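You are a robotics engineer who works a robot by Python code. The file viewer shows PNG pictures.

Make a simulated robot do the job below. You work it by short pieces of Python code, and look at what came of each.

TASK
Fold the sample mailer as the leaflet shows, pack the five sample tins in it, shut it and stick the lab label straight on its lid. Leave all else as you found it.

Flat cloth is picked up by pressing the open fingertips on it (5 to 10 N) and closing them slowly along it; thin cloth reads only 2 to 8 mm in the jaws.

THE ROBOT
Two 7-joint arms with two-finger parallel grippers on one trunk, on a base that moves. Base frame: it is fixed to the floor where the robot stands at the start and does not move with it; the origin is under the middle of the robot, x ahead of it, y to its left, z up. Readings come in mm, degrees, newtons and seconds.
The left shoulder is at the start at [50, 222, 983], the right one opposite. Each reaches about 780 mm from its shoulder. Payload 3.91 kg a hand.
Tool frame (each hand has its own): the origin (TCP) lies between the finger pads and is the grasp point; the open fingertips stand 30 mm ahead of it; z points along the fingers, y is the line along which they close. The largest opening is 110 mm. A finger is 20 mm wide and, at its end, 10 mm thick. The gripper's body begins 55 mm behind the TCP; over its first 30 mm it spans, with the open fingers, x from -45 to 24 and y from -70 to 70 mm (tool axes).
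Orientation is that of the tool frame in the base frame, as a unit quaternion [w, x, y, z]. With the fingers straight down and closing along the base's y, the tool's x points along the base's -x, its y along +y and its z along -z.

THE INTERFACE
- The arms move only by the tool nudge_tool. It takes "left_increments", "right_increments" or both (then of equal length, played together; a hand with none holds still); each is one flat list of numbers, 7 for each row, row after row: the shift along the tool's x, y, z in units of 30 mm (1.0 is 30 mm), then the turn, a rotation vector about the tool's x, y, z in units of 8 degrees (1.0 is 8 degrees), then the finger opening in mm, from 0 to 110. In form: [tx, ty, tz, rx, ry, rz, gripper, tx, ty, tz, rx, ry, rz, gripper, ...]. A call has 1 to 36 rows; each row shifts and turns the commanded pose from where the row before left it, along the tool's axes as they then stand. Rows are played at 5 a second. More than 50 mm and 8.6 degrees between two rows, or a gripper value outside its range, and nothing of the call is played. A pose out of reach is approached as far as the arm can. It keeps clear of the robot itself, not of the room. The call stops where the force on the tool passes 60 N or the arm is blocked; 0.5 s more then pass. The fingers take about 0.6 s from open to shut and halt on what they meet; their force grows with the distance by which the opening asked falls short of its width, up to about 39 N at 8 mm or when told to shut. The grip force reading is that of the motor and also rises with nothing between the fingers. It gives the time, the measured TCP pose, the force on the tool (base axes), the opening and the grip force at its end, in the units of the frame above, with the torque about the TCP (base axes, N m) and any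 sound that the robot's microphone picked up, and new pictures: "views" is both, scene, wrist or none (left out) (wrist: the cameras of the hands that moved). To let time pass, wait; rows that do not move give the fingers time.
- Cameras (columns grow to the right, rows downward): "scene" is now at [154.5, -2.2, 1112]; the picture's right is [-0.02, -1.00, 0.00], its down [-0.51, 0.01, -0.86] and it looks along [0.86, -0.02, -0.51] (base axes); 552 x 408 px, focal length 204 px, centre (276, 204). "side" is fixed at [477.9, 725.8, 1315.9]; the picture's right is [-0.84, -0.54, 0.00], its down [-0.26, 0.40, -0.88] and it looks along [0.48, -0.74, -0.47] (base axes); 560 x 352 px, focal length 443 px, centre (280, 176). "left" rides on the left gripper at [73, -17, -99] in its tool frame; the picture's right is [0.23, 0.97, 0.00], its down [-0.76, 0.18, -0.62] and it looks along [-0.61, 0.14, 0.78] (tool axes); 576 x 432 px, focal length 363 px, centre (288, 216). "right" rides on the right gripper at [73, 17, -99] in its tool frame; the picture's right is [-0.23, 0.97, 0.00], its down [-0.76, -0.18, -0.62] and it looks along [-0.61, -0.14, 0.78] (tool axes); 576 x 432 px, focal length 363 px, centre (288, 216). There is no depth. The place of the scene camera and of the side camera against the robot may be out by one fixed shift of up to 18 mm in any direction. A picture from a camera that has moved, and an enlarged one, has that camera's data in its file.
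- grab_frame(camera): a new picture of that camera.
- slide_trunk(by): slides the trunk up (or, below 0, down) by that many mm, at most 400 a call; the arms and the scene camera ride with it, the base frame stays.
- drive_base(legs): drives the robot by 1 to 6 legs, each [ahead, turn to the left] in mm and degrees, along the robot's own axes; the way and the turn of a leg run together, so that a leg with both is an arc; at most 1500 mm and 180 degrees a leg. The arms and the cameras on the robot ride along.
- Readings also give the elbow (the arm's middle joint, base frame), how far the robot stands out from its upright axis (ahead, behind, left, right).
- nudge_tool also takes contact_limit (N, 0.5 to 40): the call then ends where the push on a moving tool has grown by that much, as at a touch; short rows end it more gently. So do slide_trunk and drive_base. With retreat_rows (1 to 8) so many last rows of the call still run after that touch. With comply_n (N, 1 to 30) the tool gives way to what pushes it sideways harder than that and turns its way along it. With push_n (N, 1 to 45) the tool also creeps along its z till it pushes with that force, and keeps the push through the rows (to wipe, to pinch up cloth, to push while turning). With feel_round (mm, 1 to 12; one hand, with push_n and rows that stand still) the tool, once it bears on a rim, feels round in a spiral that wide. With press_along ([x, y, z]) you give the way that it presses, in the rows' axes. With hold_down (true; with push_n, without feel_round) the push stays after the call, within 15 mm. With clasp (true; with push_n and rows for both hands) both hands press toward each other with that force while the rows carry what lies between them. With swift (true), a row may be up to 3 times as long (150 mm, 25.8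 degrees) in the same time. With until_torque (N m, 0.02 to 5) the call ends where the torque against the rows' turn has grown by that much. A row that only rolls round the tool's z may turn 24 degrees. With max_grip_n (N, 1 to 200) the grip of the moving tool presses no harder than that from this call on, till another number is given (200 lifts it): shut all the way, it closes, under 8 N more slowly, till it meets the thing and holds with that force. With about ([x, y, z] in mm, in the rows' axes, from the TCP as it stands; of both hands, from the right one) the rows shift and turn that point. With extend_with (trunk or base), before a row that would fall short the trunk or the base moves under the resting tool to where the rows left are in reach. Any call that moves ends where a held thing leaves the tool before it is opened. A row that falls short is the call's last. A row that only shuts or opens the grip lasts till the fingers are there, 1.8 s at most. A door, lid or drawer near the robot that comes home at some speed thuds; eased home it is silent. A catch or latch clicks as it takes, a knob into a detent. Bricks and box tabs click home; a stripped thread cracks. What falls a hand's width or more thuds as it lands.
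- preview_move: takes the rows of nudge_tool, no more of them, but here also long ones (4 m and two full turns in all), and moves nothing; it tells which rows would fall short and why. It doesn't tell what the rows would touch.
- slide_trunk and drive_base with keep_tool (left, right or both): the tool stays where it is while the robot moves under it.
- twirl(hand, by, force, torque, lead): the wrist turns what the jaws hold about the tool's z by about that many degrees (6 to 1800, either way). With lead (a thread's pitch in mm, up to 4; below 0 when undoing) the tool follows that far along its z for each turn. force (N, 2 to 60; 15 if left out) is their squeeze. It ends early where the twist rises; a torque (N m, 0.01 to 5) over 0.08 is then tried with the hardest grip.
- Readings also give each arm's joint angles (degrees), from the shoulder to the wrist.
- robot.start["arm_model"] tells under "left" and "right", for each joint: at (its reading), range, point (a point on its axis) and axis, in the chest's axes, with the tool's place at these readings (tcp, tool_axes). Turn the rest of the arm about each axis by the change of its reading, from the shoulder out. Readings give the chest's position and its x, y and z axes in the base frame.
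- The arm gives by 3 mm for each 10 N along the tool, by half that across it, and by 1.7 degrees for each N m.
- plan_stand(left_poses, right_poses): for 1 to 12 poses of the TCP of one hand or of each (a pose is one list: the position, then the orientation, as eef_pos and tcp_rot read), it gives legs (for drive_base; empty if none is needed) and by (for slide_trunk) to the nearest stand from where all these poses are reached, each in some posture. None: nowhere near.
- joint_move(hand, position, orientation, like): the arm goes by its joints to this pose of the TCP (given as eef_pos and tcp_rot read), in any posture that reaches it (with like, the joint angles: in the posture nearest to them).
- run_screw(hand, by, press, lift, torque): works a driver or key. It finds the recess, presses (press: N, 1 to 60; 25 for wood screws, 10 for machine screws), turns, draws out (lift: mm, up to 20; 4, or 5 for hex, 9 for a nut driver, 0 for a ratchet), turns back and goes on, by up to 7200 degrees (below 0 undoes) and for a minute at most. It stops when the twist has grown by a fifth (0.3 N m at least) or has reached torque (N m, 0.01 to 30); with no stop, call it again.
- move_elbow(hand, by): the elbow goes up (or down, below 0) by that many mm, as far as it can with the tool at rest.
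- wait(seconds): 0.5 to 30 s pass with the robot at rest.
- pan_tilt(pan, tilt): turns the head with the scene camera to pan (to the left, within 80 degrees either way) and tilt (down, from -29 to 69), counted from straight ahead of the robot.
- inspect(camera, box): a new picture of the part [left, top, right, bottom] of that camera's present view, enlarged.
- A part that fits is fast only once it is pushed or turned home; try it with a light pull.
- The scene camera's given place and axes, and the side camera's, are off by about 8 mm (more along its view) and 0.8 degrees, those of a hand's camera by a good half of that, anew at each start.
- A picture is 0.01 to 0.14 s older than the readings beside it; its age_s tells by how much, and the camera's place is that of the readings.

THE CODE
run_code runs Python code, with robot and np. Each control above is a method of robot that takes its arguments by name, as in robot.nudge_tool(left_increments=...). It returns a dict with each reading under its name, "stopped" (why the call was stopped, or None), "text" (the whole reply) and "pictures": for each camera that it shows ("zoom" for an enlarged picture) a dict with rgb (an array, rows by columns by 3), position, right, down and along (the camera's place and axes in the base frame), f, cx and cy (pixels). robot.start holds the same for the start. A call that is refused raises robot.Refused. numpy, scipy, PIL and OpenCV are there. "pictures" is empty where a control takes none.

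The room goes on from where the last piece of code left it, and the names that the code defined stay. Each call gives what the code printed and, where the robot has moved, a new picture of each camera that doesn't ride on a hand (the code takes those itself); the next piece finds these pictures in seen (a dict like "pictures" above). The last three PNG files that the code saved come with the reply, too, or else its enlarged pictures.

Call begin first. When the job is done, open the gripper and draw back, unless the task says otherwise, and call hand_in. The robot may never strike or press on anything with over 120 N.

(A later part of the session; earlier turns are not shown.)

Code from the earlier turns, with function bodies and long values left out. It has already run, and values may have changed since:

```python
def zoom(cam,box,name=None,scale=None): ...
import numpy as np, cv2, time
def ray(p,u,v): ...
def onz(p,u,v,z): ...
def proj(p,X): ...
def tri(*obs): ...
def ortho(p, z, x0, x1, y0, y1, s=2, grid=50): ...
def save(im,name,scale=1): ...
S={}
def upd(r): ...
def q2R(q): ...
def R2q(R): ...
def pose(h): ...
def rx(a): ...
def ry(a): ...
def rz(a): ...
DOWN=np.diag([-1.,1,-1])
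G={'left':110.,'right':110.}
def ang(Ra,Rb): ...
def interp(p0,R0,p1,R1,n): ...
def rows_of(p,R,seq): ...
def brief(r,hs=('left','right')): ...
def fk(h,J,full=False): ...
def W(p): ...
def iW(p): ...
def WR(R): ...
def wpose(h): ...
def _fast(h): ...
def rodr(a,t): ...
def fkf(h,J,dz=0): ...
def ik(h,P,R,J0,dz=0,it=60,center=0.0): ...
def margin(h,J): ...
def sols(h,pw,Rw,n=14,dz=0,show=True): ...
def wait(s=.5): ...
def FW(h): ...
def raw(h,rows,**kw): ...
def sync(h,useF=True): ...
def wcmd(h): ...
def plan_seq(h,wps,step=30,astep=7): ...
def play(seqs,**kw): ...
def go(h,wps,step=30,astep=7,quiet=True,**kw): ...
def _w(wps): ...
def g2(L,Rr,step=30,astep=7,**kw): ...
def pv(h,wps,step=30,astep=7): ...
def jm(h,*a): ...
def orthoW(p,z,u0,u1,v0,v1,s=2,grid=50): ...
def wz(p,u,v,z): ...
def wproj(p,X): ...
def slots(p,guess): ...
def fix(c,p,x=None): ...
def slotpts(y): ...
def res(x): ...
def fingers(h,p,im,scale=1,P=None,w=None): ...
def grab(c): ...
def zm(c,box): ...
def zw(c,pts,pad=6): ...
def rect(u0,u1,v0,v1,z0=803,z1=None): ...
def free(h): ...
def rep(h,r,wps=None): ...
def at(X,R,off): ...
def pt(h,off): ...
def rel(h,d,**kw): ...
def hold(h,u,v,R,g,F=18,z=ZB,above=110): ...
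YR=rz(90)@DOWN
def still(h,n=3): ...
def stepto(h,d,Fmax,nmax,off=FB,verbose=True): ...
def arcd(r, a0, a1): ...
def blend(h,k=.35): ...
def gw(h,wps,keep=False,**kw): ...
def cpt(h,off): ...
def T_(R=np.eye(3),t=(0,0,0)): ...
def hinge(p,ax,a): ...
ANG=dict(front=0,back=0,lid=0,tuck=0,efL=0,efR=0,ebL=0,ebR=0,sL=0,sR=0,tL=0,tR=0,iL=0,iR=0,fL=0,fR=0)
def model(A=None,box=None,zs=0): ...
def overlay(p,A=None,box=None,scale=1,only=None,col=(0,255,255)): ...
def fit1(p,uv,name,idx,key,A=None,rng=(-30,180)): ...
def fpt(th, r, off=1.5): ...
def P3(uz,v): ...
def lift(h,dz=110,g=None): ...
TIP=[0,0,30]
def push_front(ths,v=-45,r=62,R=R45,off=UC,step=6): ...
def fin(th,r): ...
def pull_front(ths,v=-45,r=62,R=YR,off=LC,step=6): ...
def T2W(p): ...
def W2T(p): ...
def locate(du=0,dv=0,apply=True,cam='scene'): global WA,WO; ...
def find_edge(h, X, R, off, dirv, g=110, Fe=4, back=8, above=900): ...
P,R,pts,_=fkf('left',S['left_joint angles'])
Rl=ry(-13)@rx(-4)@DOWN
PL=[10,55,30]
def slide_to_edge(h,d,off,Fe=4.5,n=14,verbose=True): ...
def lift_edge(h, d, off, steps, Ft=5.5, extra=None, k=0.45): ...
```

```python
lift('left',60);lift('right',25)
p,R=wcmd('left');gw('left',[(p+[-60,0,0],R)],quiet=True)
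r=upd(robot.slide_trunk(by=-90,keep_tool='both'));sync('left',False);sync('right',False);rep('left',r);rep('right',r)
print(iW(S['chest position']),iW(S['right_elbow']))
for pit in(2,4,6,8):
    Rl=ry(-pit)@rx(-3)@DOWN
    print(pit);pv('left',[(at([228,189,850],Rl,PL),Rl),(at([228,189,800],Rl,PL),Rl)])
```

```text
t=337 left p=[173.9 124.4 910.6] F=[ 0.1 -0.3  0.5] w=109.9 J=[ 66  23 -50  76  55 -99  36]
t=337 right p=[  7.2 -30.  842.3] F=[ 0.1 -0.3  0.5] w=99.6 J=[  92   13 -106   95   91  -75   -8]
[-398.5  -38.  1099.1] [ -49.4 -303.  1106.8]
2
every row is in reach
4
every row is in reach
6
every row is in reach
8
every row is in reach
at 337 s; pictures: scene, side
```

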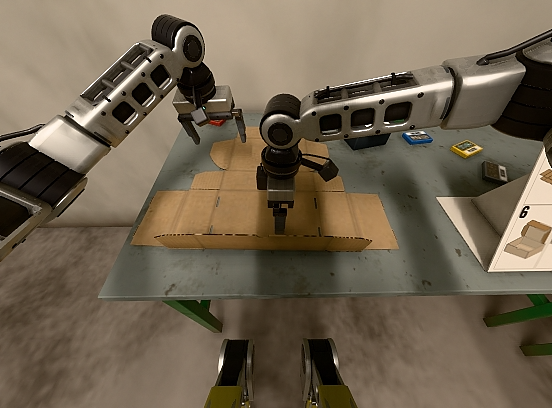

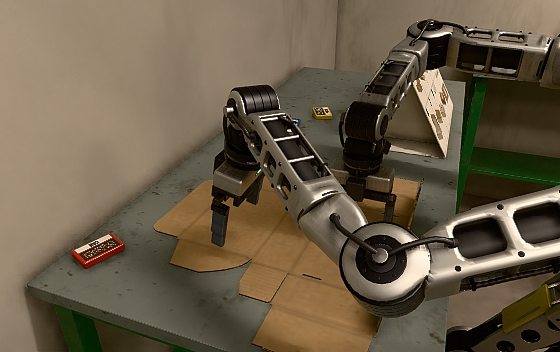

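```python
def find_edge(h,X,R,off,dirv,g=110,Fe=4.5,back=7,above=880,verbose=False):
    d=np.array(dirv,float);S0=np.array([X[0],X[1],0.])-d*back
    gw(h,[(at(S0+[0,0,above],R,off),R,g),(at(S0+[0,0,812],R,off),R,g)],quiet=True)
    gw(h,[(at(S0+[0,0,805],R,off),R,g)],quiet=True)
    if np.linalg.norm(pt(h,off)-(S0+[0,0,805]))>4: print('not there',pt(h,off));return False
    ok=stepto(h,[0,0,-1],1.6,10,off=off,verbose=False);F=FW(h)
    rel(h,[0,0,max(0,(F[2]-.8)/3.3)],quiet=True);print('table',ok,F,cpt(h,off))
    if not ok: return False
    rel(h,d*(back-4),quiet=True,step=2)
    ok=slide_to_edge(h,d,off,Fe,verbose=verbose);print('edge',ok,FW(h),pt(h,off),cpt(h,off))
    return ok
def arc_lift(h,d,r,a0,a1,extra=0,da=3):
    d=np.array(d,float);p,R=wcmd(h);n=int(np.ceil((a1-a0)/da));wps=[]
    for i in range(1,n+1):
        di,dz=arcd(r,a0,a0+(a1-a0)*i/n);wps.append((p+d*(di+extra*min(1,3*i/n))+[0,0,dz],R))
    return gw(h,wps,keep=True,quiet=True)
hold('right',8,-30,YR,100,F=32,above=14)
Rl=ry(-2)@rx(-3)@DOWN;PL=[0,55,30]
if find_edge('left',[236,181],Rl,PL,[0,-1,0],Fe=5.5):
    arc_lift('left',[0,-1,0],66,0,36,extra=1)
    print(FW('left'),pt('left',PL))
save(grab('left')['rgb'],'a.png',1.5)
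```

```text
t=340 right p=[  9.5 -29.7 832.5] F=[-1.7 -4.7 34.1] w=99.6 J=[  91   13 -106   94   90  -74   -8]
table True [-0.1  0.1  2.6] [236.  188.  799.5]
edge True [0.9 6.9 0.7] [233.1 180.3 802.7] [236.  172.4 800.8]
[-0.4 -0.5  0.9] [232.1 161.1 839.8]
at 374 s; pictures: scene, side, a.png
```

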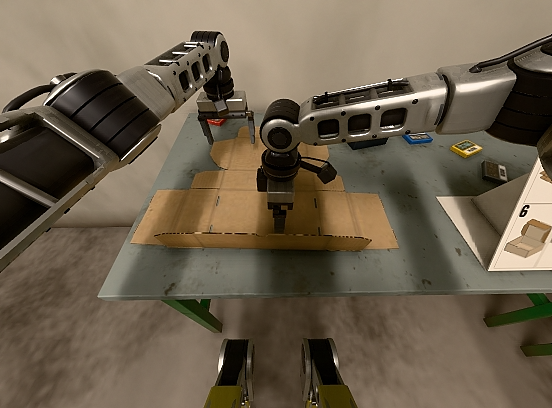

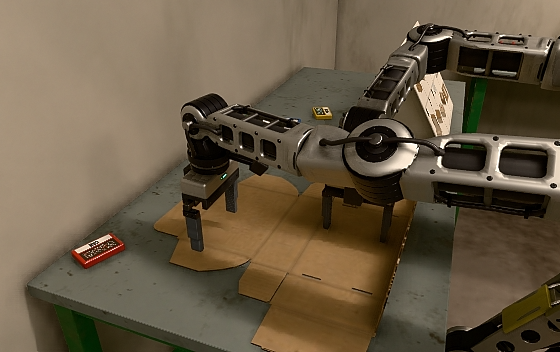

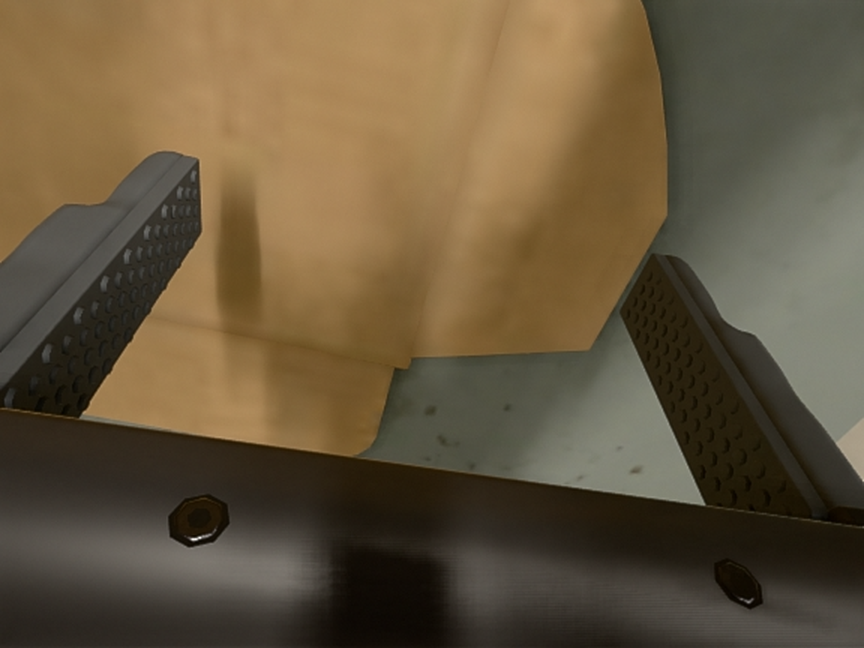

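```python
print(S['left_joint angles'])
pS=zw('side',rect(80,390,60,210,800,850))
save(overlay(pS,scale=2),'a.png')
p=grab('left');save(overlay(p,scale=2),'b.png')
```

```text
[81.0, -0.5, -54.2, 18.1, 55.2, -89.3, 13.9]
at 374 s; pictures: a.png, b.png
```

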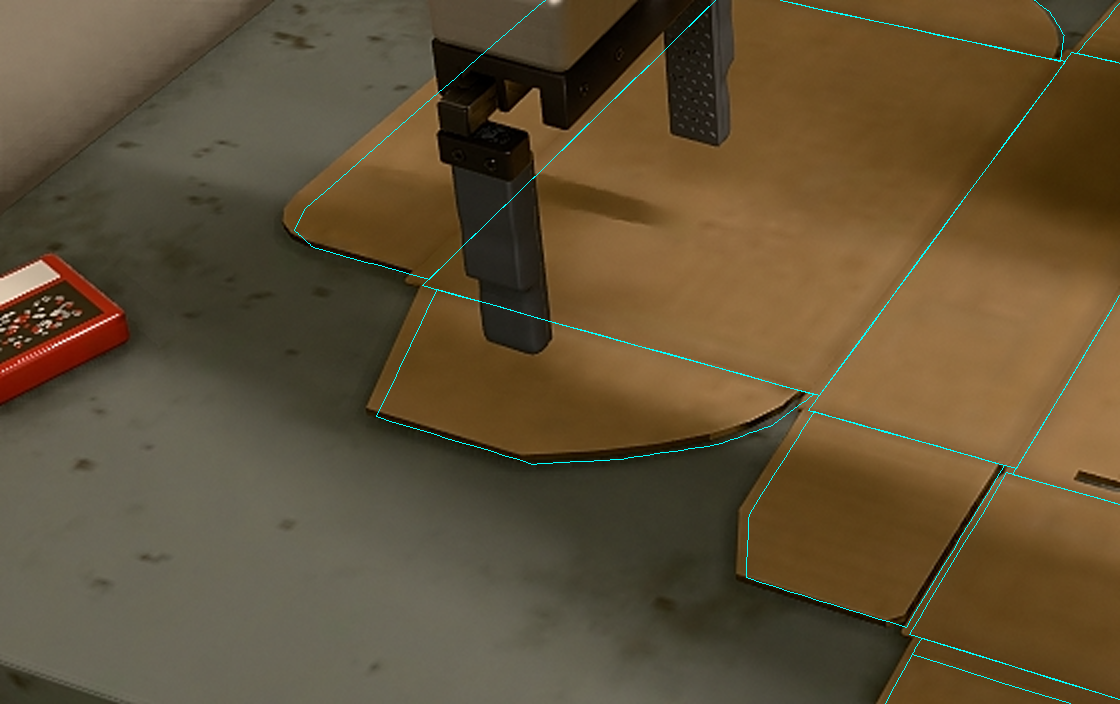

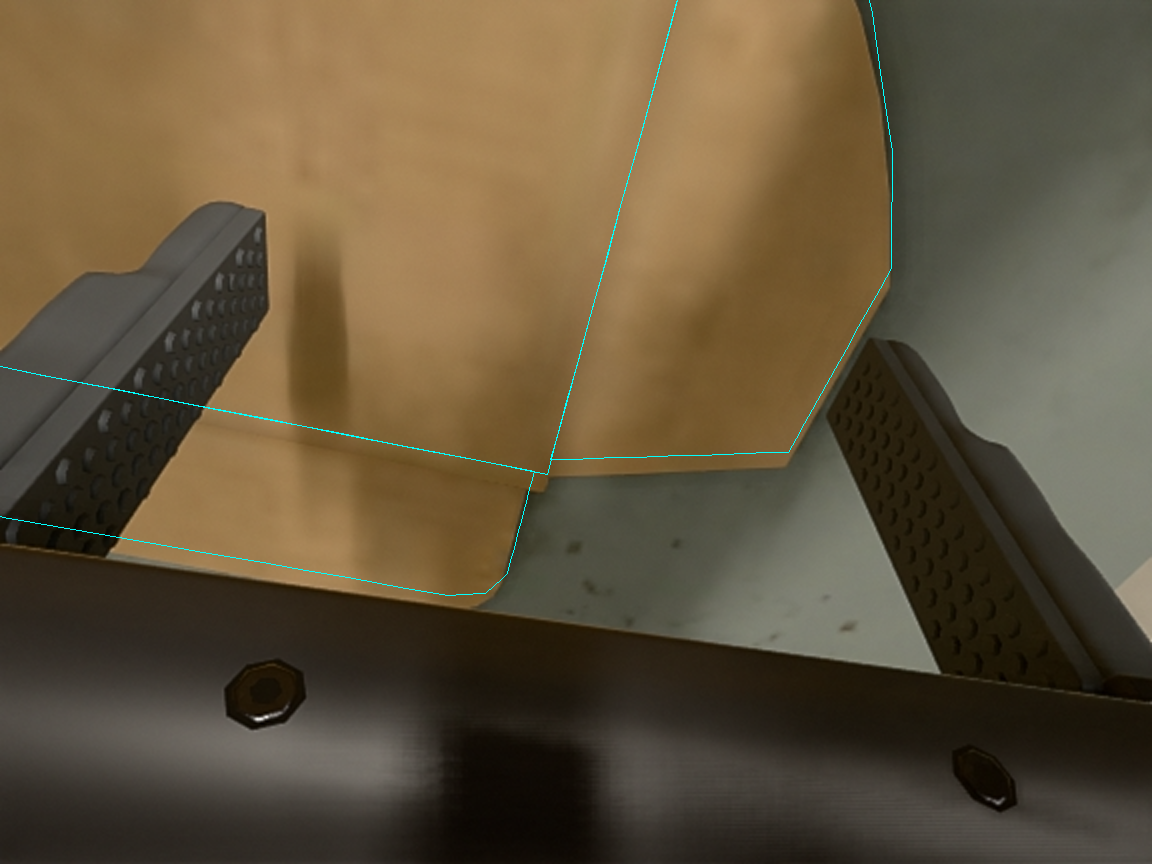

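```python
lift('left',15)
Rl=ry(-9)@rx(-6)@DOWN;PL=[10,55,30]
if find_edge('left',[226,181],Rl,PL,[0,-1,0],Fe=3.0,back=9,above=860,verbose=True):
    print(S['left_joint angles'])
save(grab('left')['rgb'],'a.png',1.5)
```

```text
table True [-0.4 -1.6  3.2] [226.  190.  801.7]
[224.7 184.8 800.6] [0.7 1.2 1.8]
[224.7 183.6 800.3] [-0.6 -0.4  0.8]
[224.7 183.6 800.3] [ 0.2  0.2 -1.1]
[224.8 181.3 800.6] [-0.2  0.8 -0.4]
[225.2 180.6 801.4] [-0.  -0.1 -0.3]
[224.9 180.9 801.1] [-0.3 -0.1 -0.3]
[225.2 178.6 801.1] [ 0.4  3.2 -1. ]
edge True [ 0.4  3.2 -1. ] [225.2 178.6 801.1] [226.  178.7 802.3]
[69.5, 11.6, -51.5, 42.4, 53.6, -85.7, 20.6]
at 392 s; pictures: scene, side, a.png
```

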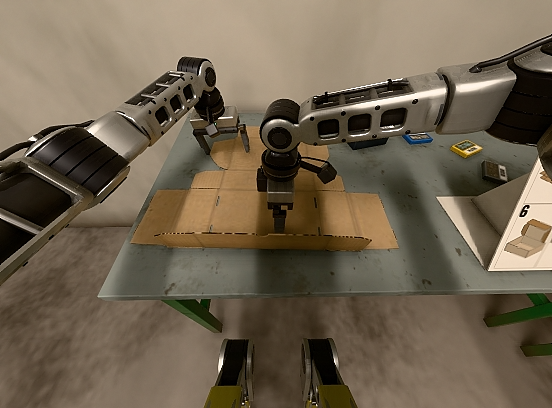

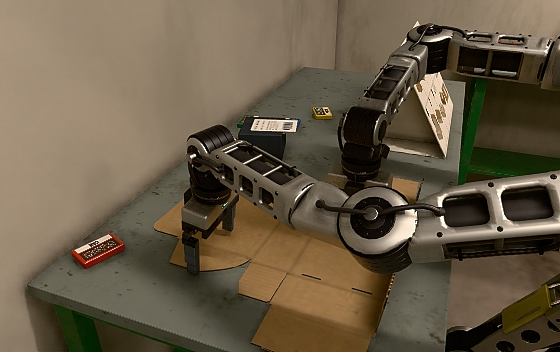

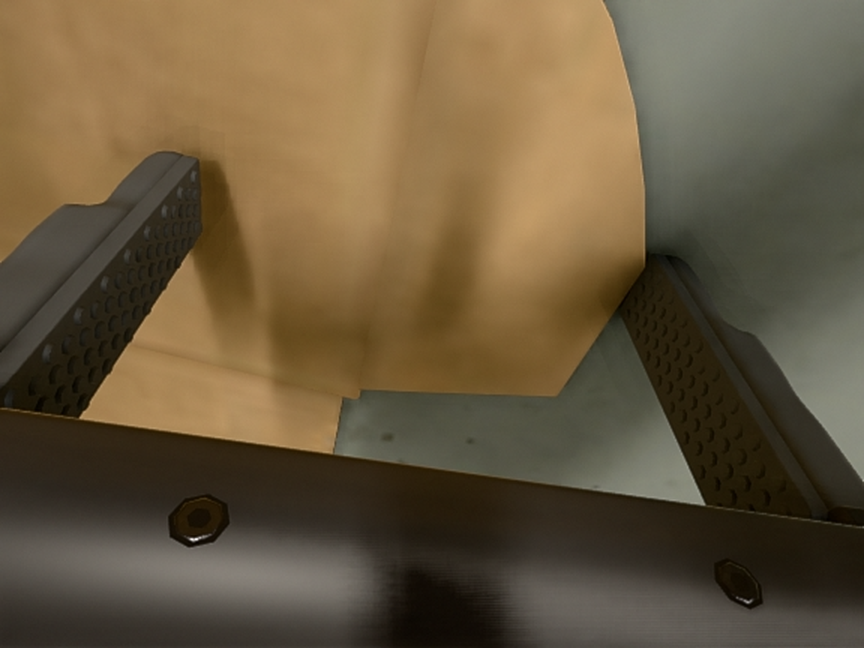

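```python
CP=[2,55,25]
X0=cpt('left',CP)
def flap_wps(angs,tilts,a0=5,pre=1.5):
    out=[]
    for a,t in zip(angs,tilts):
        di,dz=arcd(66,a0,a);R=ry(-9)@rx(-t)@DOWN
        out.append((at(X0+[0,-di-pre,dz],R,CP),R))
    return out
gw('left',flap_wps([5,8,11,14,17,20],[6,8,12,17,23,29]),keep=True);print(still('left'),pt('left',CP))
save(grab('left')['rgb'],'a.png',1.5)
```

```text
t=394 left p=[225.  136.9 871.3] F=[-0.1 -0.6  1.1] w=110.1 J=[ 67  17 -38  44  69 -86  10] ERR [-2.5 -1.1 -2.2]
[-0.2 -0.6  0.1] [231.3 173.7 824.4]
at 395 s; pictures: scene, side, a.png
```

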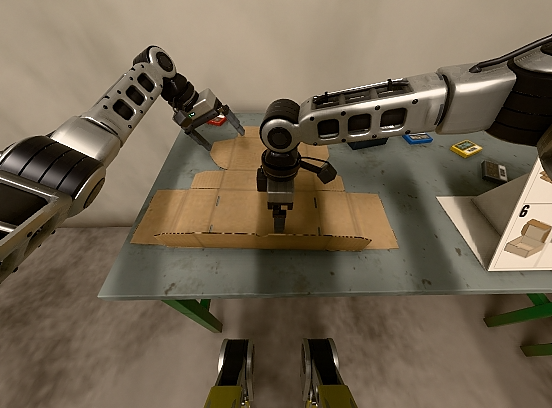

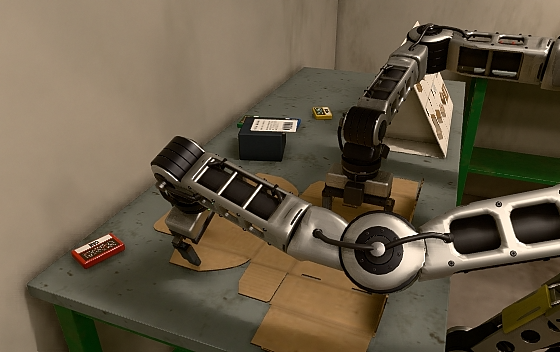

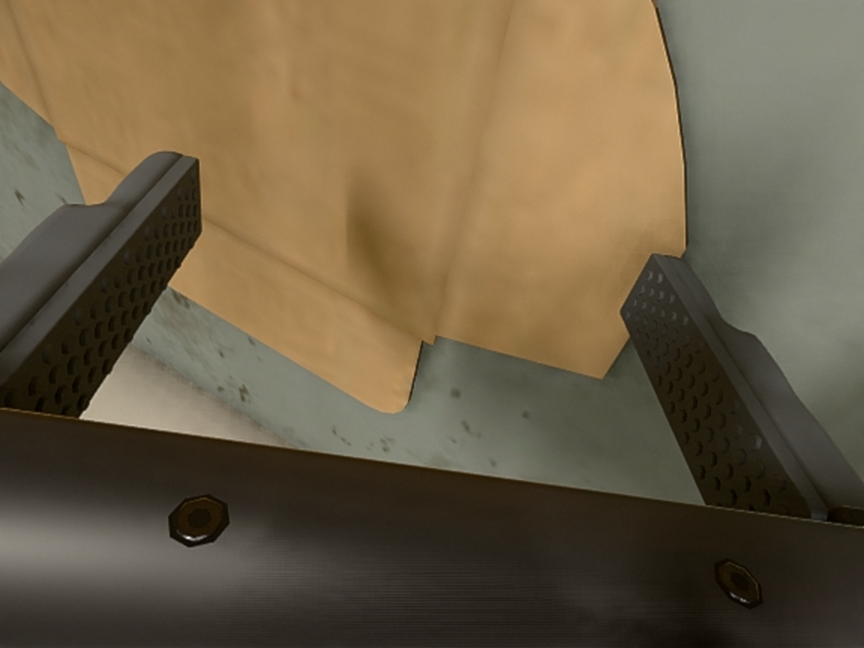

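```python
rel('left',[0,25,5],quiet=True)
pS=zw('side',rect(80,390,60,210,800,850));pL=grab('left')
save(np.vstack([overlay(pS,dict(fL=8),box=[4,-1,0],scale=2),overlay(pL,dict(fL=8),box=[4,-1,0],scale=2)[:600,:1120]]),'b.png')
Rl=ry(-9)@rx(-8)@DOWN;PL=[10,55,30]
ok=find_edge('left',[230,180],Rl,PL,[0,-1,0],Fe=4.0,back=9,above=830,verbose=False)
ims=[zoom('left',[360,120,500,240])['rgb']]
if ok:
    for s in[(0,3),(.3,4),(.6,4),(.8,4),(1,4)]:
        k=lift_edge('left',[0,-1,0],PL,[s],Ft=6);ims.append(zoom('left',[360,120,500,240])['rgb'])
        if not k:break
while len(ims)<6: ims.append(ims[-1]*0)
save(np.vstack([np.hstack(ims[:3]),np.hstack(ims[3:])]),'a.png',.8)
```

```text
table True [-1.5  0.9  2.9] [230.  189.  799.6]
edge True [0.9 5.9 0.1] [230.3 178.7 802.2] [230.  175.1 801.6]
[229.2 178.3 804.4] [ 1.2  6.  -0.9]
[229.7 179.  809.2] [ 0.5  5.6 -0.5]
[229.1 176.8 812.6] [ 2.1  5.1 -0.3]
[229.9 177.2 818.1] [ 2.1  7.5 -0.3]
[229.7 176.7 820.1] [-0.3  6.   0.1]
at 427 s; pictures: scene, side, b.png, a.png
```

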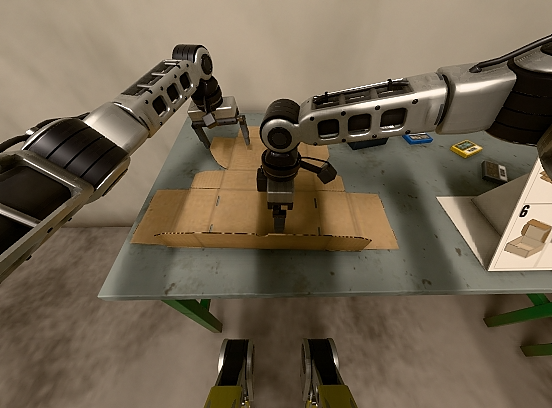

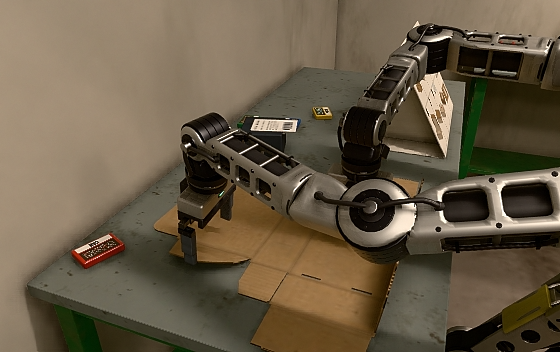

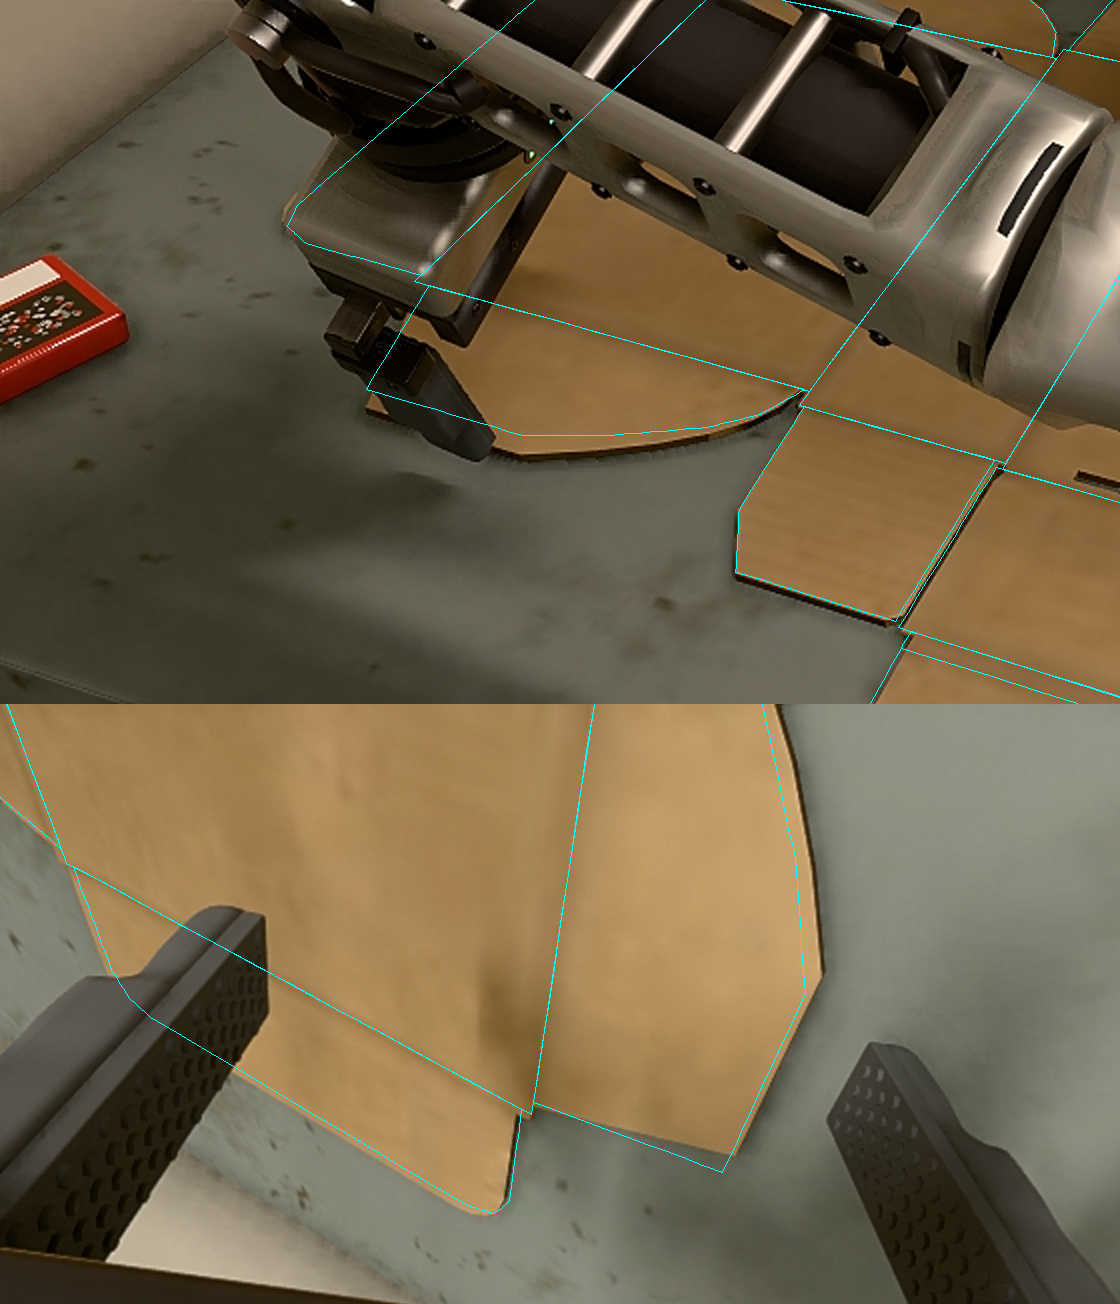

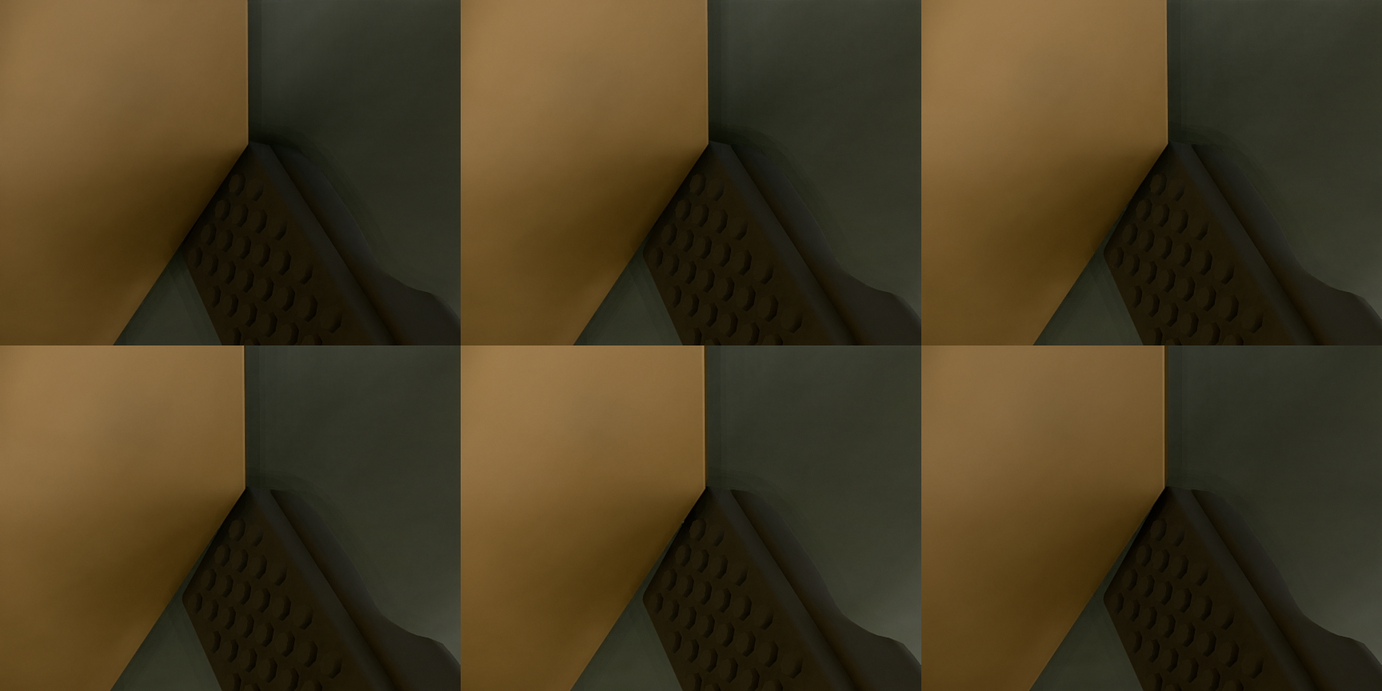

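```python
def arc_steps(h,d,off,r,angs,Ft=5.5,k=.4):
    d=np.array(d,float);F=FW(h)
    for a0,a1 in zip(angs[:-1],angs[1:]):
        t=np.radians(a0);rad=d*np.cos(t)-np.array([0,0,np.sin(t)])
        corr=np.clip((Ft+F@rad)*k,-1.2,1.5)
        di,dz=arcd(r,a0,a1)
        rel(h,d*(di+corr*np.cos(t))+[0,0,dz-corr*np.sin(t)],quiet=True,step=1.8);F=still(h);print(a1,pt(h,off),F)
        if np.linalg.norm(F)<1.3: print('lost');return False
    return True
arc_steps('left',[0,-1,0],PL,66,[16,20,24,28,33,38,44,50],Ft=5)
save(grab('left')['rgb'],'a.png',1.5)
```

```text
20 [228.3 174.4 825.9] [ 1.4  5.5 -0.1]
24 [228.6 171.3 829.4] [-0.8  0.4  0.1]
lost
at 431 s; pictures: scene, side, a.png
```

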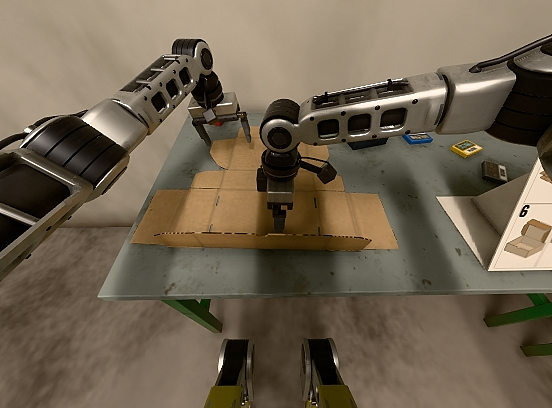

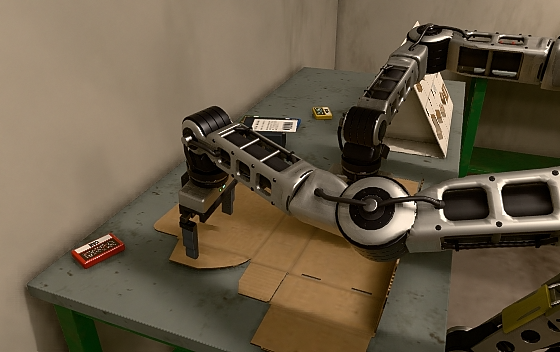

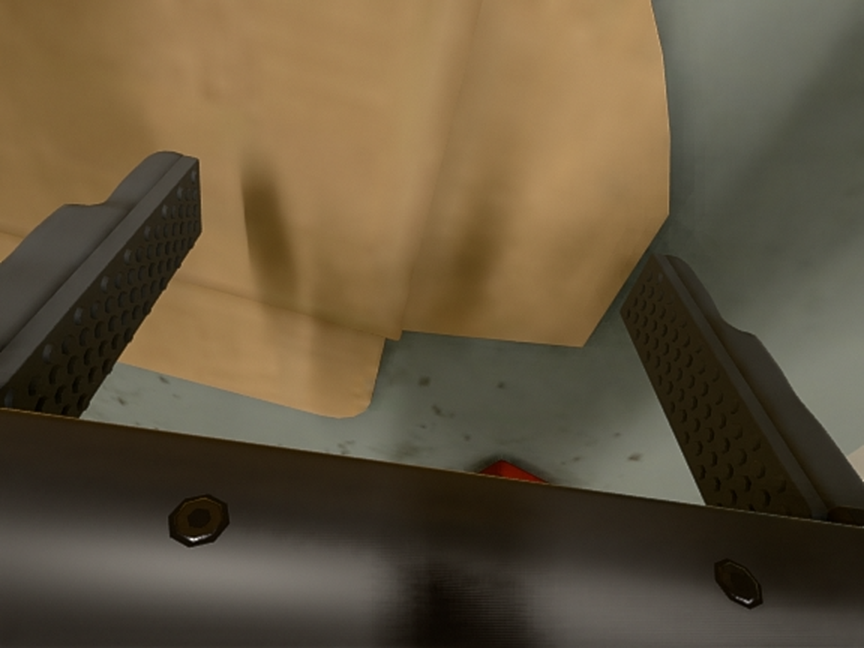

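```python
rel('left',[0,25,0],quiet=True)
pS=zw('side',rect(150,320,110,190,800,830));pL=grab('left')
save(np.vstack([overlay(pS,dict(fL=0),box=[4,-1,0],scale=2),overlay(pL,dict(fL=0),box=[4,-1,0],scale=2)[:600,:1120]]),'b.png')
```

```text
at 432 s; pictures: scene, side, b.png
```

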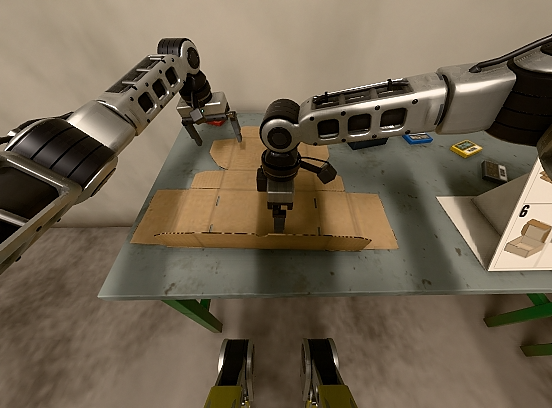

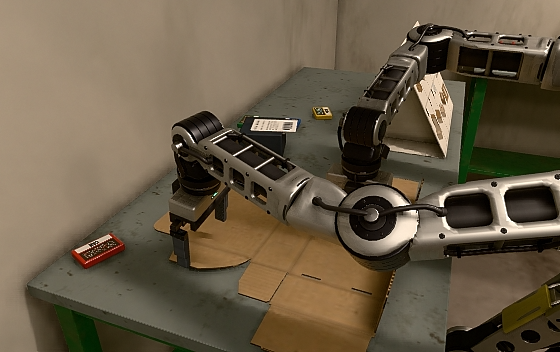

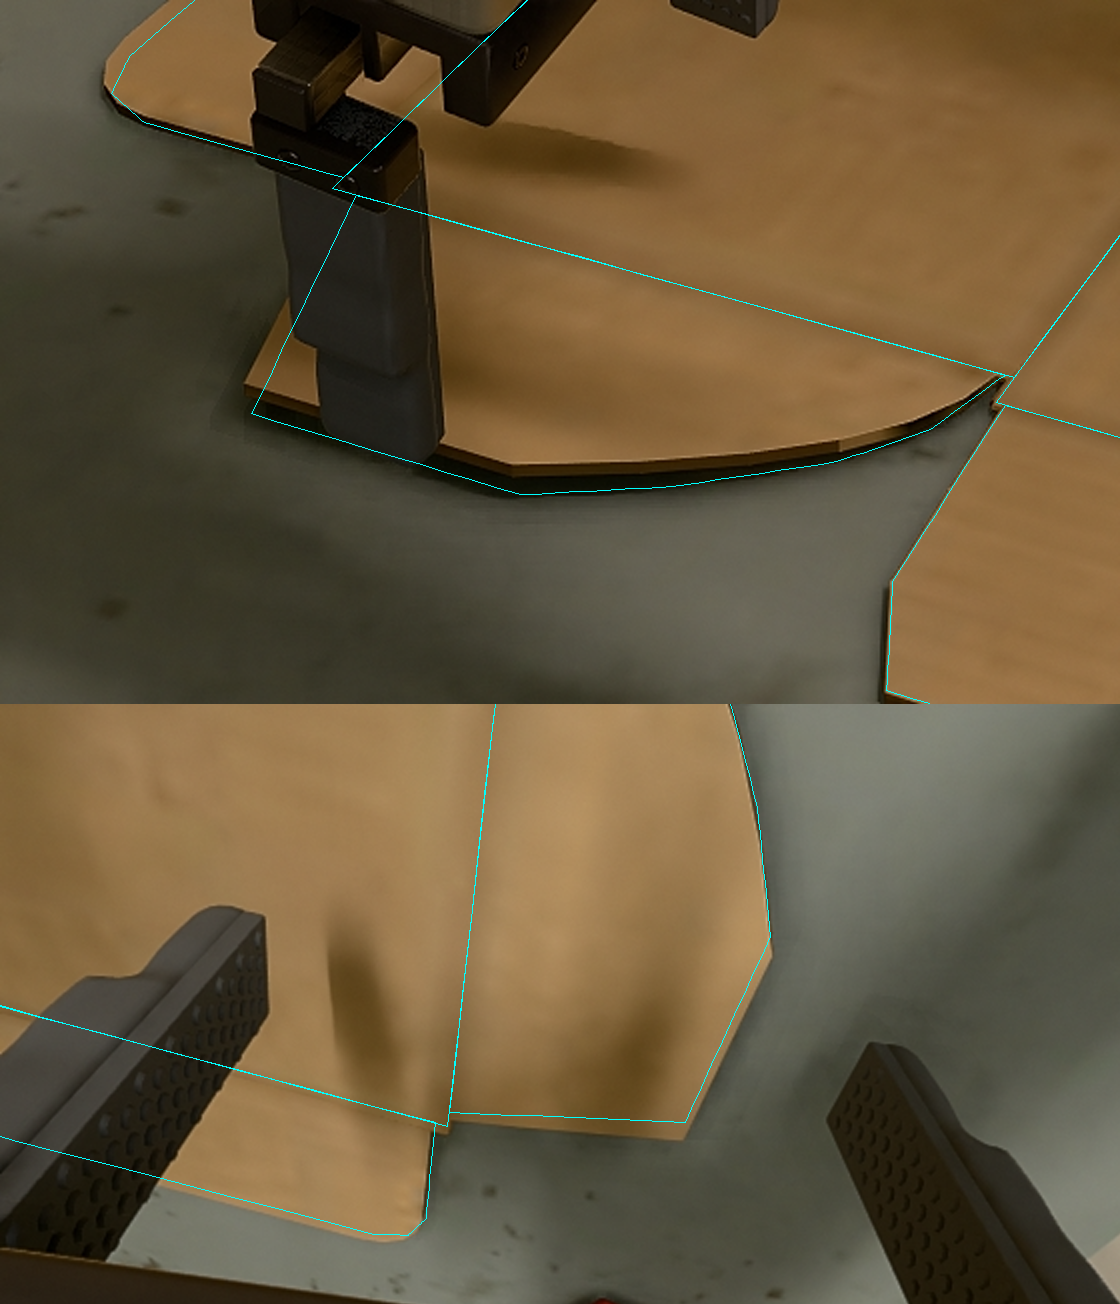

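```python
ok=find_edge('left',[232,179],Rl,PL,[0,-1,0],Fe=4.0,back=9,above=825,verbose=False)
if ok: arc_steps('left',[0,-1,0],PL,66,[5,9,13,18,23,28,33,38,44,50],Ft=5)
save(grab('left')['rgb'],'a.png',1.5)
```

```text
table True [-0.8  0.6  2.9] [232.  188.  800.6]
edge True [1.1 5.1 0.3] [230.5 179.6 801.8] [232.  176.4 802. ]
9 [229.6 177.3 806.1] [0.5 5.1 0.3]
13 [230.7 177.7 810.4] [ 2.   5.3 -0.3]
18 [231.5 175.8 817.2] [ 0.5  6.5 -0.1]
23 [231.5 173.  820.8] [-0.2  6.4  0.6]
28 [230.5 172.1 826.9] [0.3 3.8 0.9]
33 [231.1 169.4 832.1] [0.8 4.4 0.8]
38 [231.4 164.6 837.3] [-0.4  5.4  2.2]
44 [230.3 160.1 844.1] [-0.8  3.5  1.1]
50 [231.3 152.6 847.6] [-0.4  2.9  1.9]
at 467 s; pictures: scene, side, a.png
```

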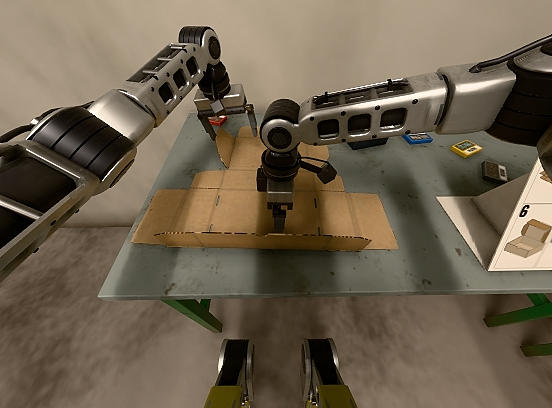

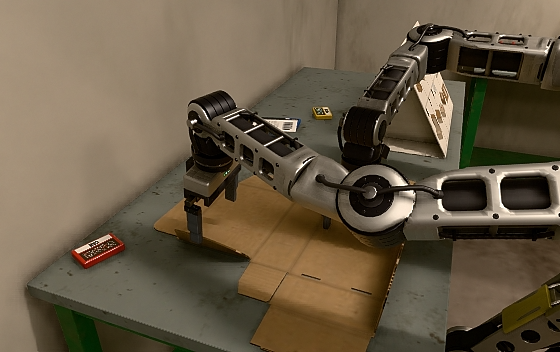

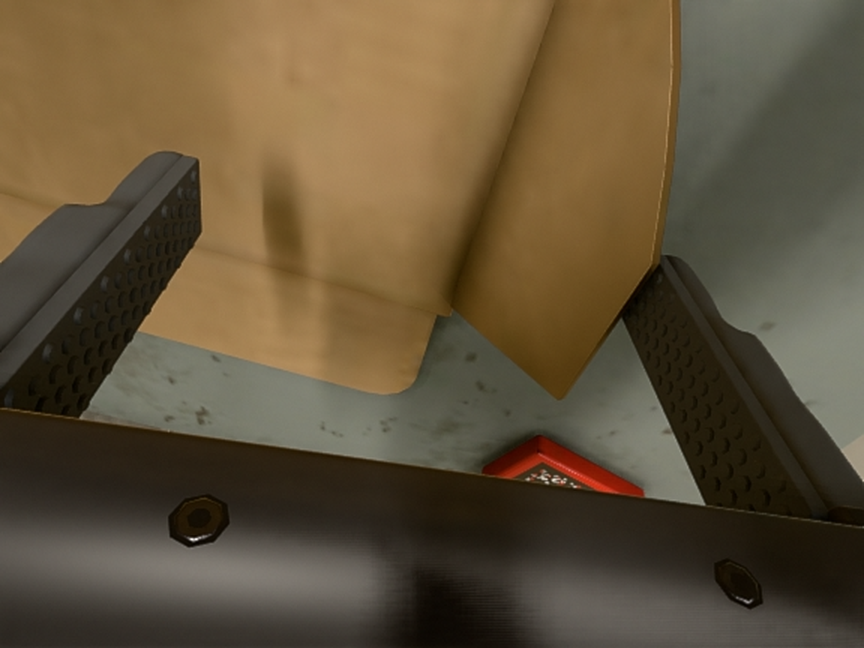

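```python
rel('left',[0,14,-14],quiet=True,step=4);rel('left',[0,30,0],quiet=True,step=8)
from matplotlib.path import Path
```

```text
Traceback (most recent call last):
  File "code57", line 3, in <module>
    from matplotlib.path import Path
ModuleNotFoundError: No module named 'matplotlib'
at 469 s; pictures: scene, side
```

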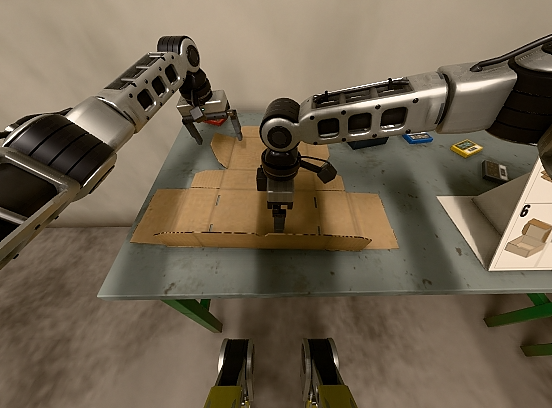

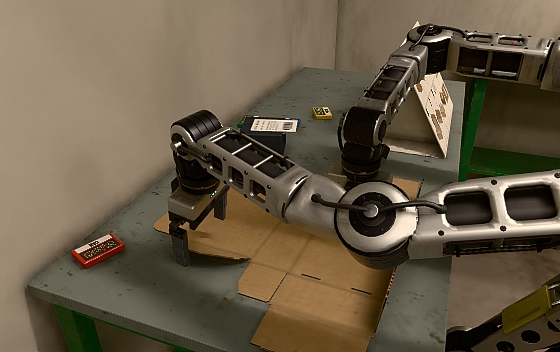

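```python
def boxpts(x0,x1,y0,y1,z0,z1,d=7):
    g=[np.linspace(a,b,max(2,int(np.ceil((b-a)/d))+1)) for a,b in((x0,x1),(y0,y1),(z0,z1))]
    P=np.stack(np.meshgrid(*g,indexing='ij'),-1).reshape(-1,3)
    m=(np.isin(P[:,0],[x0,x1])|np.isin(P[:,1],[y0,y1])|np.isin(P[:,2],[z0,z1]));return P[m]
_GP={}
def grip_pts(h,w):
    k=(h,round(w))
    if k in _GP: return _GP[k]
    s=-1 if h=='left' else 1;o={}
    o['fing']=np.vstack([boxpts(-10,10,w/2,w/2+9,5,30,5),boxpts(-10,10,w/2,w/2+15,-55,5,5),boxpts(-10,10,-w/2-9,-w/2,5,30,5),boxpts(-10,10,-w/2-15,-w/2,-55,5,5)])
    o['body']=boxpts(-45,24,-70,70,-110,-55)
    o['cam']=np.vstack([boxpts(55,100,17*s-22,17*s+22,-130,-85),boxpts(40,70,10*s-12,10*s+12,-150,-120)])
    th=np.linspace(0,2*np.pi,30)
    o['wrist']=np.vstack([np.c_[45*np.cos(th),45*np.sin(th),np.full(30,z)] for z in np.arange(-235,-109,9)]+[boxpts(-70,-40,-25,25,-150,-95)])
    _GP[k]=o;return o
def pdist(P,poly):
    o=poly[0];e1=poly[1]-o;e1/=np.linalg.norm(e1);n=np.cross(e1,poly[-1]-o);n/=np.linalg.norm(n);e2=np.cross(n,e1)
    B=np.stack([e1,e2,n],1);Q=(P-o)@B;V=((poly-o)@B)[:,:2]
    inside=np.zeros(len(P),bool);dm=np.full(len(P),1e9)
    for i in range(len(V)):
        a,b=V[i],V[(i+1)%len(V)];ab=b-a
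        t=np.clip((Q[:,:2]-a)@ab/(ab@ab),0,1);dm=np.minimum(dm,np.linalg.norm(Q[:,:2]-a-t[:,None]*ab,axis=1))
        inside^=((a[1]>Q[:,1])!=(b[1]>Q[:,1]))&(Q[:,0]<(b[0]-a[0])*(Q[:,1]-a[1])/(b[1]-a[1]+1e-12)+a[0])
    return np.hypot(np.where(inside,0,dm),Q[:,2])
def obstacles():
    t=lambda P:np.array([T2W(p) for p in P])
    return {'leaf':t([[-185,-395,800],[-38,-390,1060],[-38,-800,1060],[-185,-800,800]]),'leafside':t([[-185,-395,800],[-38,-390,1060],[0,-388,800]]),'wall':t([[415,600,700],[415,600,1600],[425,-900,1600],[425,-900,700]]),
      'disp':t([[190,-225,872],[290,-190,872],[320,-285,872],[220,-320,872]])}
def arm_pts(h,J):
    P,R,pts,_=fkf(h,J);a,b=iW(pts[3]),iW(pts[5]);return np.linspace(a,b,12)
def clear(h,p,R,w,A=None,J=None,lim=12,box=None,skip=()):
    M=model(A,box);M.update(obstacles());out=[]
    parts={k:v@R.T+p for k,v in grip_pts(h,w).items()}
    rad={k:0 for k in parts}
    if J is not None: parts['arm']=arm_pts(h,J);rad['arm']=55
    for k,P in parts.items():
        d=P[:,2].min()-800-rad[k]
        if d<lim: out.append('%s-table %.0f'%(k,d))
        for n,poly in M.items():
            if n in skip: continue
            d=pdist(P,poly).min()-rad[k]-1.5
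            if d<(lim if n in ANG or n=='floor' else 40): out.append('%s-%s %.0f'%(k,n,d))
    return out
def check(h,wps,As=None,J=None,lim=12,skip=()):
    J=np.array(S[h+'_joint angles']) if J is None else J;g=G[h]
    for i,w in enumerate(wps):
        g=w[2] if len(w)>2 and w[2] is not None else g
        J,e,a,_=ik(h,W(w[0]),WR(w[1]),J,center=.15,it=40)
        print(i,np.round(w[0]),'J',np.round(J).astype(int),('IKERR %.0f %.0f'%(e,a) if e>2 or a>1 else ''),clear(h,np.array(w[0]),w[1],g,None if As is None else As[i],J,lim,skip=skip))
    return J
def aim(z,x):
    z=np.array(z,float);z/=np.linalg.norm(z);x=np.array(x,float);x=x-z*(x@z);x/=np.linalg.norm(x);return np.stack([x,np.cross(z,x),z],1)
def dirv(az,dn): return np.array([np.cos(np.radians(dn))*np.cos(np.radians(az)),np.cos(np.radians(dn))*np.sin(np.radians(az)),-np.sin(np.radians(dn))])
WO=W([4,-1,0])
pS=zw('side',rect(150,320,110,190,800,850))
save(overlay(pS,dict(fL=28),scale=2),'b.png')
print(pt('left',PL))
```

```text
[225.8 197.  832.8]
at 469 s; pictures: b.png
```

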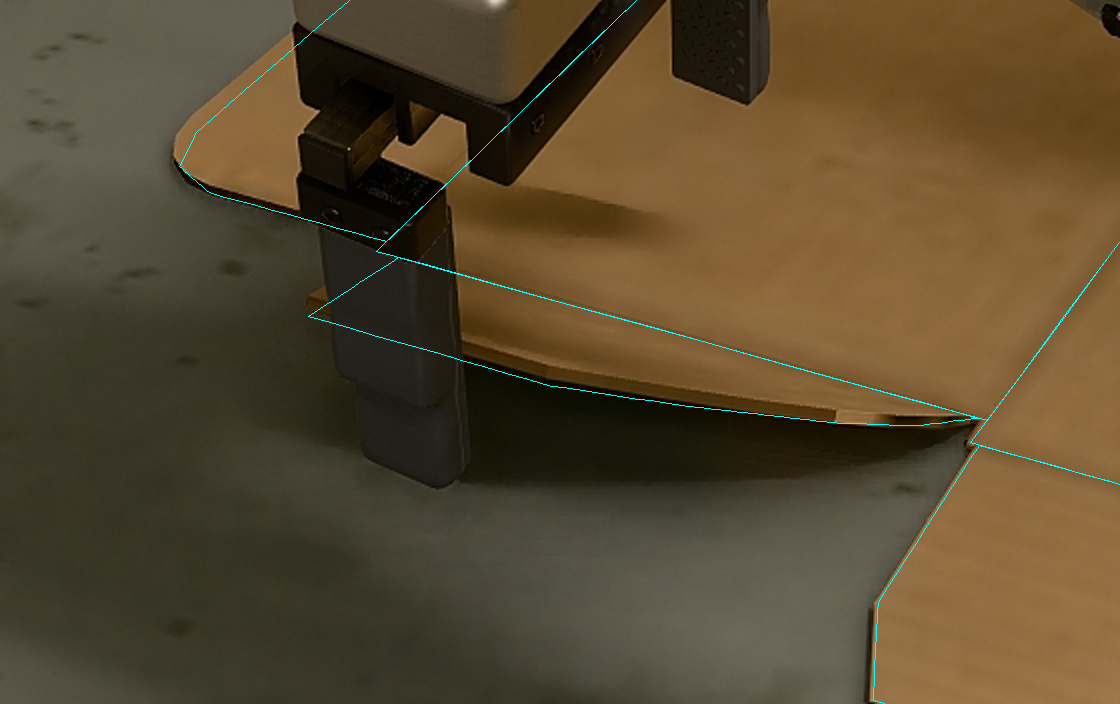

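```python
ANG['fL']=32
def bpt(th,r,v,n=0):  # point at radius r on back/lid plane, n = distance behind it
    t=np.radians(th);return np.array([81+r*np.cos(t)+n*np.sin(t),v,801.5+r*np.sin(t)-n*np.cos(t)])
UPX=[0,0,1]
def SR(az,dn): return aim(dirv(az,dn),UPX)
Ra=SR(-62,30)
wA=[(at([225,215,900],Ra,TIP),Ra,0),(at([225,205,814],Ra,TIP),Ra,0),(at([250,165,813],Ra,TIP),Ra,0),(at([250,145,813],Ra,TIP),Ra,0)]
J=check('left',wA)
wB=[];As=[]
for th,r,v,n,az,dn in[(8,169,143,-11,-62,30),(18,169,140,-11,-64,28),(24,165,100,12,-66,22),(35,155,95,12,-72,15),(50,140,95,12,-82,10),(70,130,95,12,-92,8),(100,110,95,12,-100,5),(128,100,95,12,-100,5)]:
    R=SR(az,dn);wB.append((at(bpt(th,r,v,n),R,TIP),R,0));As.append(dict(back=th))
J=check('left',wB,As,J)
```

```text
0 [213. 238. 915.] J [ 53  31 -17  54  88 -80 113]  []
1 [213. 228. 829.] J [ 48  27 -17  45  89 -74 101]  ['fing-table 5']
2 [238. 188. 828.] J [ 53  21 -19  38  86 -71 100]  ['fing-table 4', 'fing-fL 1']
3 [238. 168. 828.] J [ 52  20 -20  41  86 -69 103]  ['fing-table 4', 'fing-fL -1']
0 [235. 166. 851.] J [ 51  22 -21  47  86 -70 108]  ['fing-fL -1']
1 [227. 164. 878.] J [ 51  24 -21  52  88 -72 111]  ['fing-fL -1']
2 [225. 125. 869.] J [ 49  20 -20  51  91 -69 106]  ['fing-lid -1', 'fing-fL -1', 'body-fL -1']
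3 [206. 123. 888.] J [ 48  20 -17  52  98 -75 101]  ['fing-lid -1', 'fing-fL -1', 'body-fL -1']
4 [176. 124. 906.] J [ 48  21 -17  50 106 -85  97]  ['fing-lid -1', 'fing-fL -1', 'body-fL 1']
5 [138. 125. 924.] J [ 48  24 -21  54 114 -92  97]  ['fing-lid -1', 'fing-fL -1', 'body-fL 5']
6 [ 79. 124. 915.] J [ 40  29 -23  65 123 -95  97]  ['fing-lid 0', 'fing-fL 3', 'body-ebL 8']
7 [ 34. 124. 890.] J [ 30  33 -21  77 124 -91  97]  ['fing-lid -1', 'fing-fL 2', 'body-ebL -0']
at 469 s; pictures: none, as the robot has not moved
```

```python
rel('left',[0,20,70],quiet=True)
gw('left',wA[:1]);gw('left',[(at([225,205,830],Ra,TIP),Ra,0)])
gw('left',wA[1:3],step=8);print(pt('left',TIP))
gw('left',wA[3:],step=5,keep=True)
gw('left',wB[:2],step=5,keep=True)
pS=zw('side',rect(80,390,0,200,800,900));save(overlay(pS,dict(back=12,fL=40),scale=2),'b.png')
```

```text
t=474 left p=[213.1 237.3 915.8] F=[0.7 0.1 0.1] w=0.0 J=[ 51  27  -8  55  80 -84 113]
t=475 left p=[213.5 226.  844.9] F=[ 0.5 -0.2  0.5] w=0.0 J=[ 47  24  -8  49  80 -78 104] ERR [ 0.7 -2.  -0.1]
t=477 left p=[238.  186.1 826.8] F=[ 0.2 -0.3  0.7] w=0.0 J=[ 53  18 -10  37  78 -74  99] ERR [ 0.2 -1.8 -1.2]
[250.3 163.1 811.9]
t=479 left p=[239.1 175.  831.7] F=[ 1.8 11.9  5.1] w=0.0 J=[ 51  17 -10  40  77 -73 102] ERR [1.3 7.  3.7]
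t=481 left p=[226.  163.9 876.6] F=[-1.5  1.7 -2.8] w=0.0 J=[ 50  20 -12  52  79 -76 110]
at 481 s; pictures: scene, side, b.png
```

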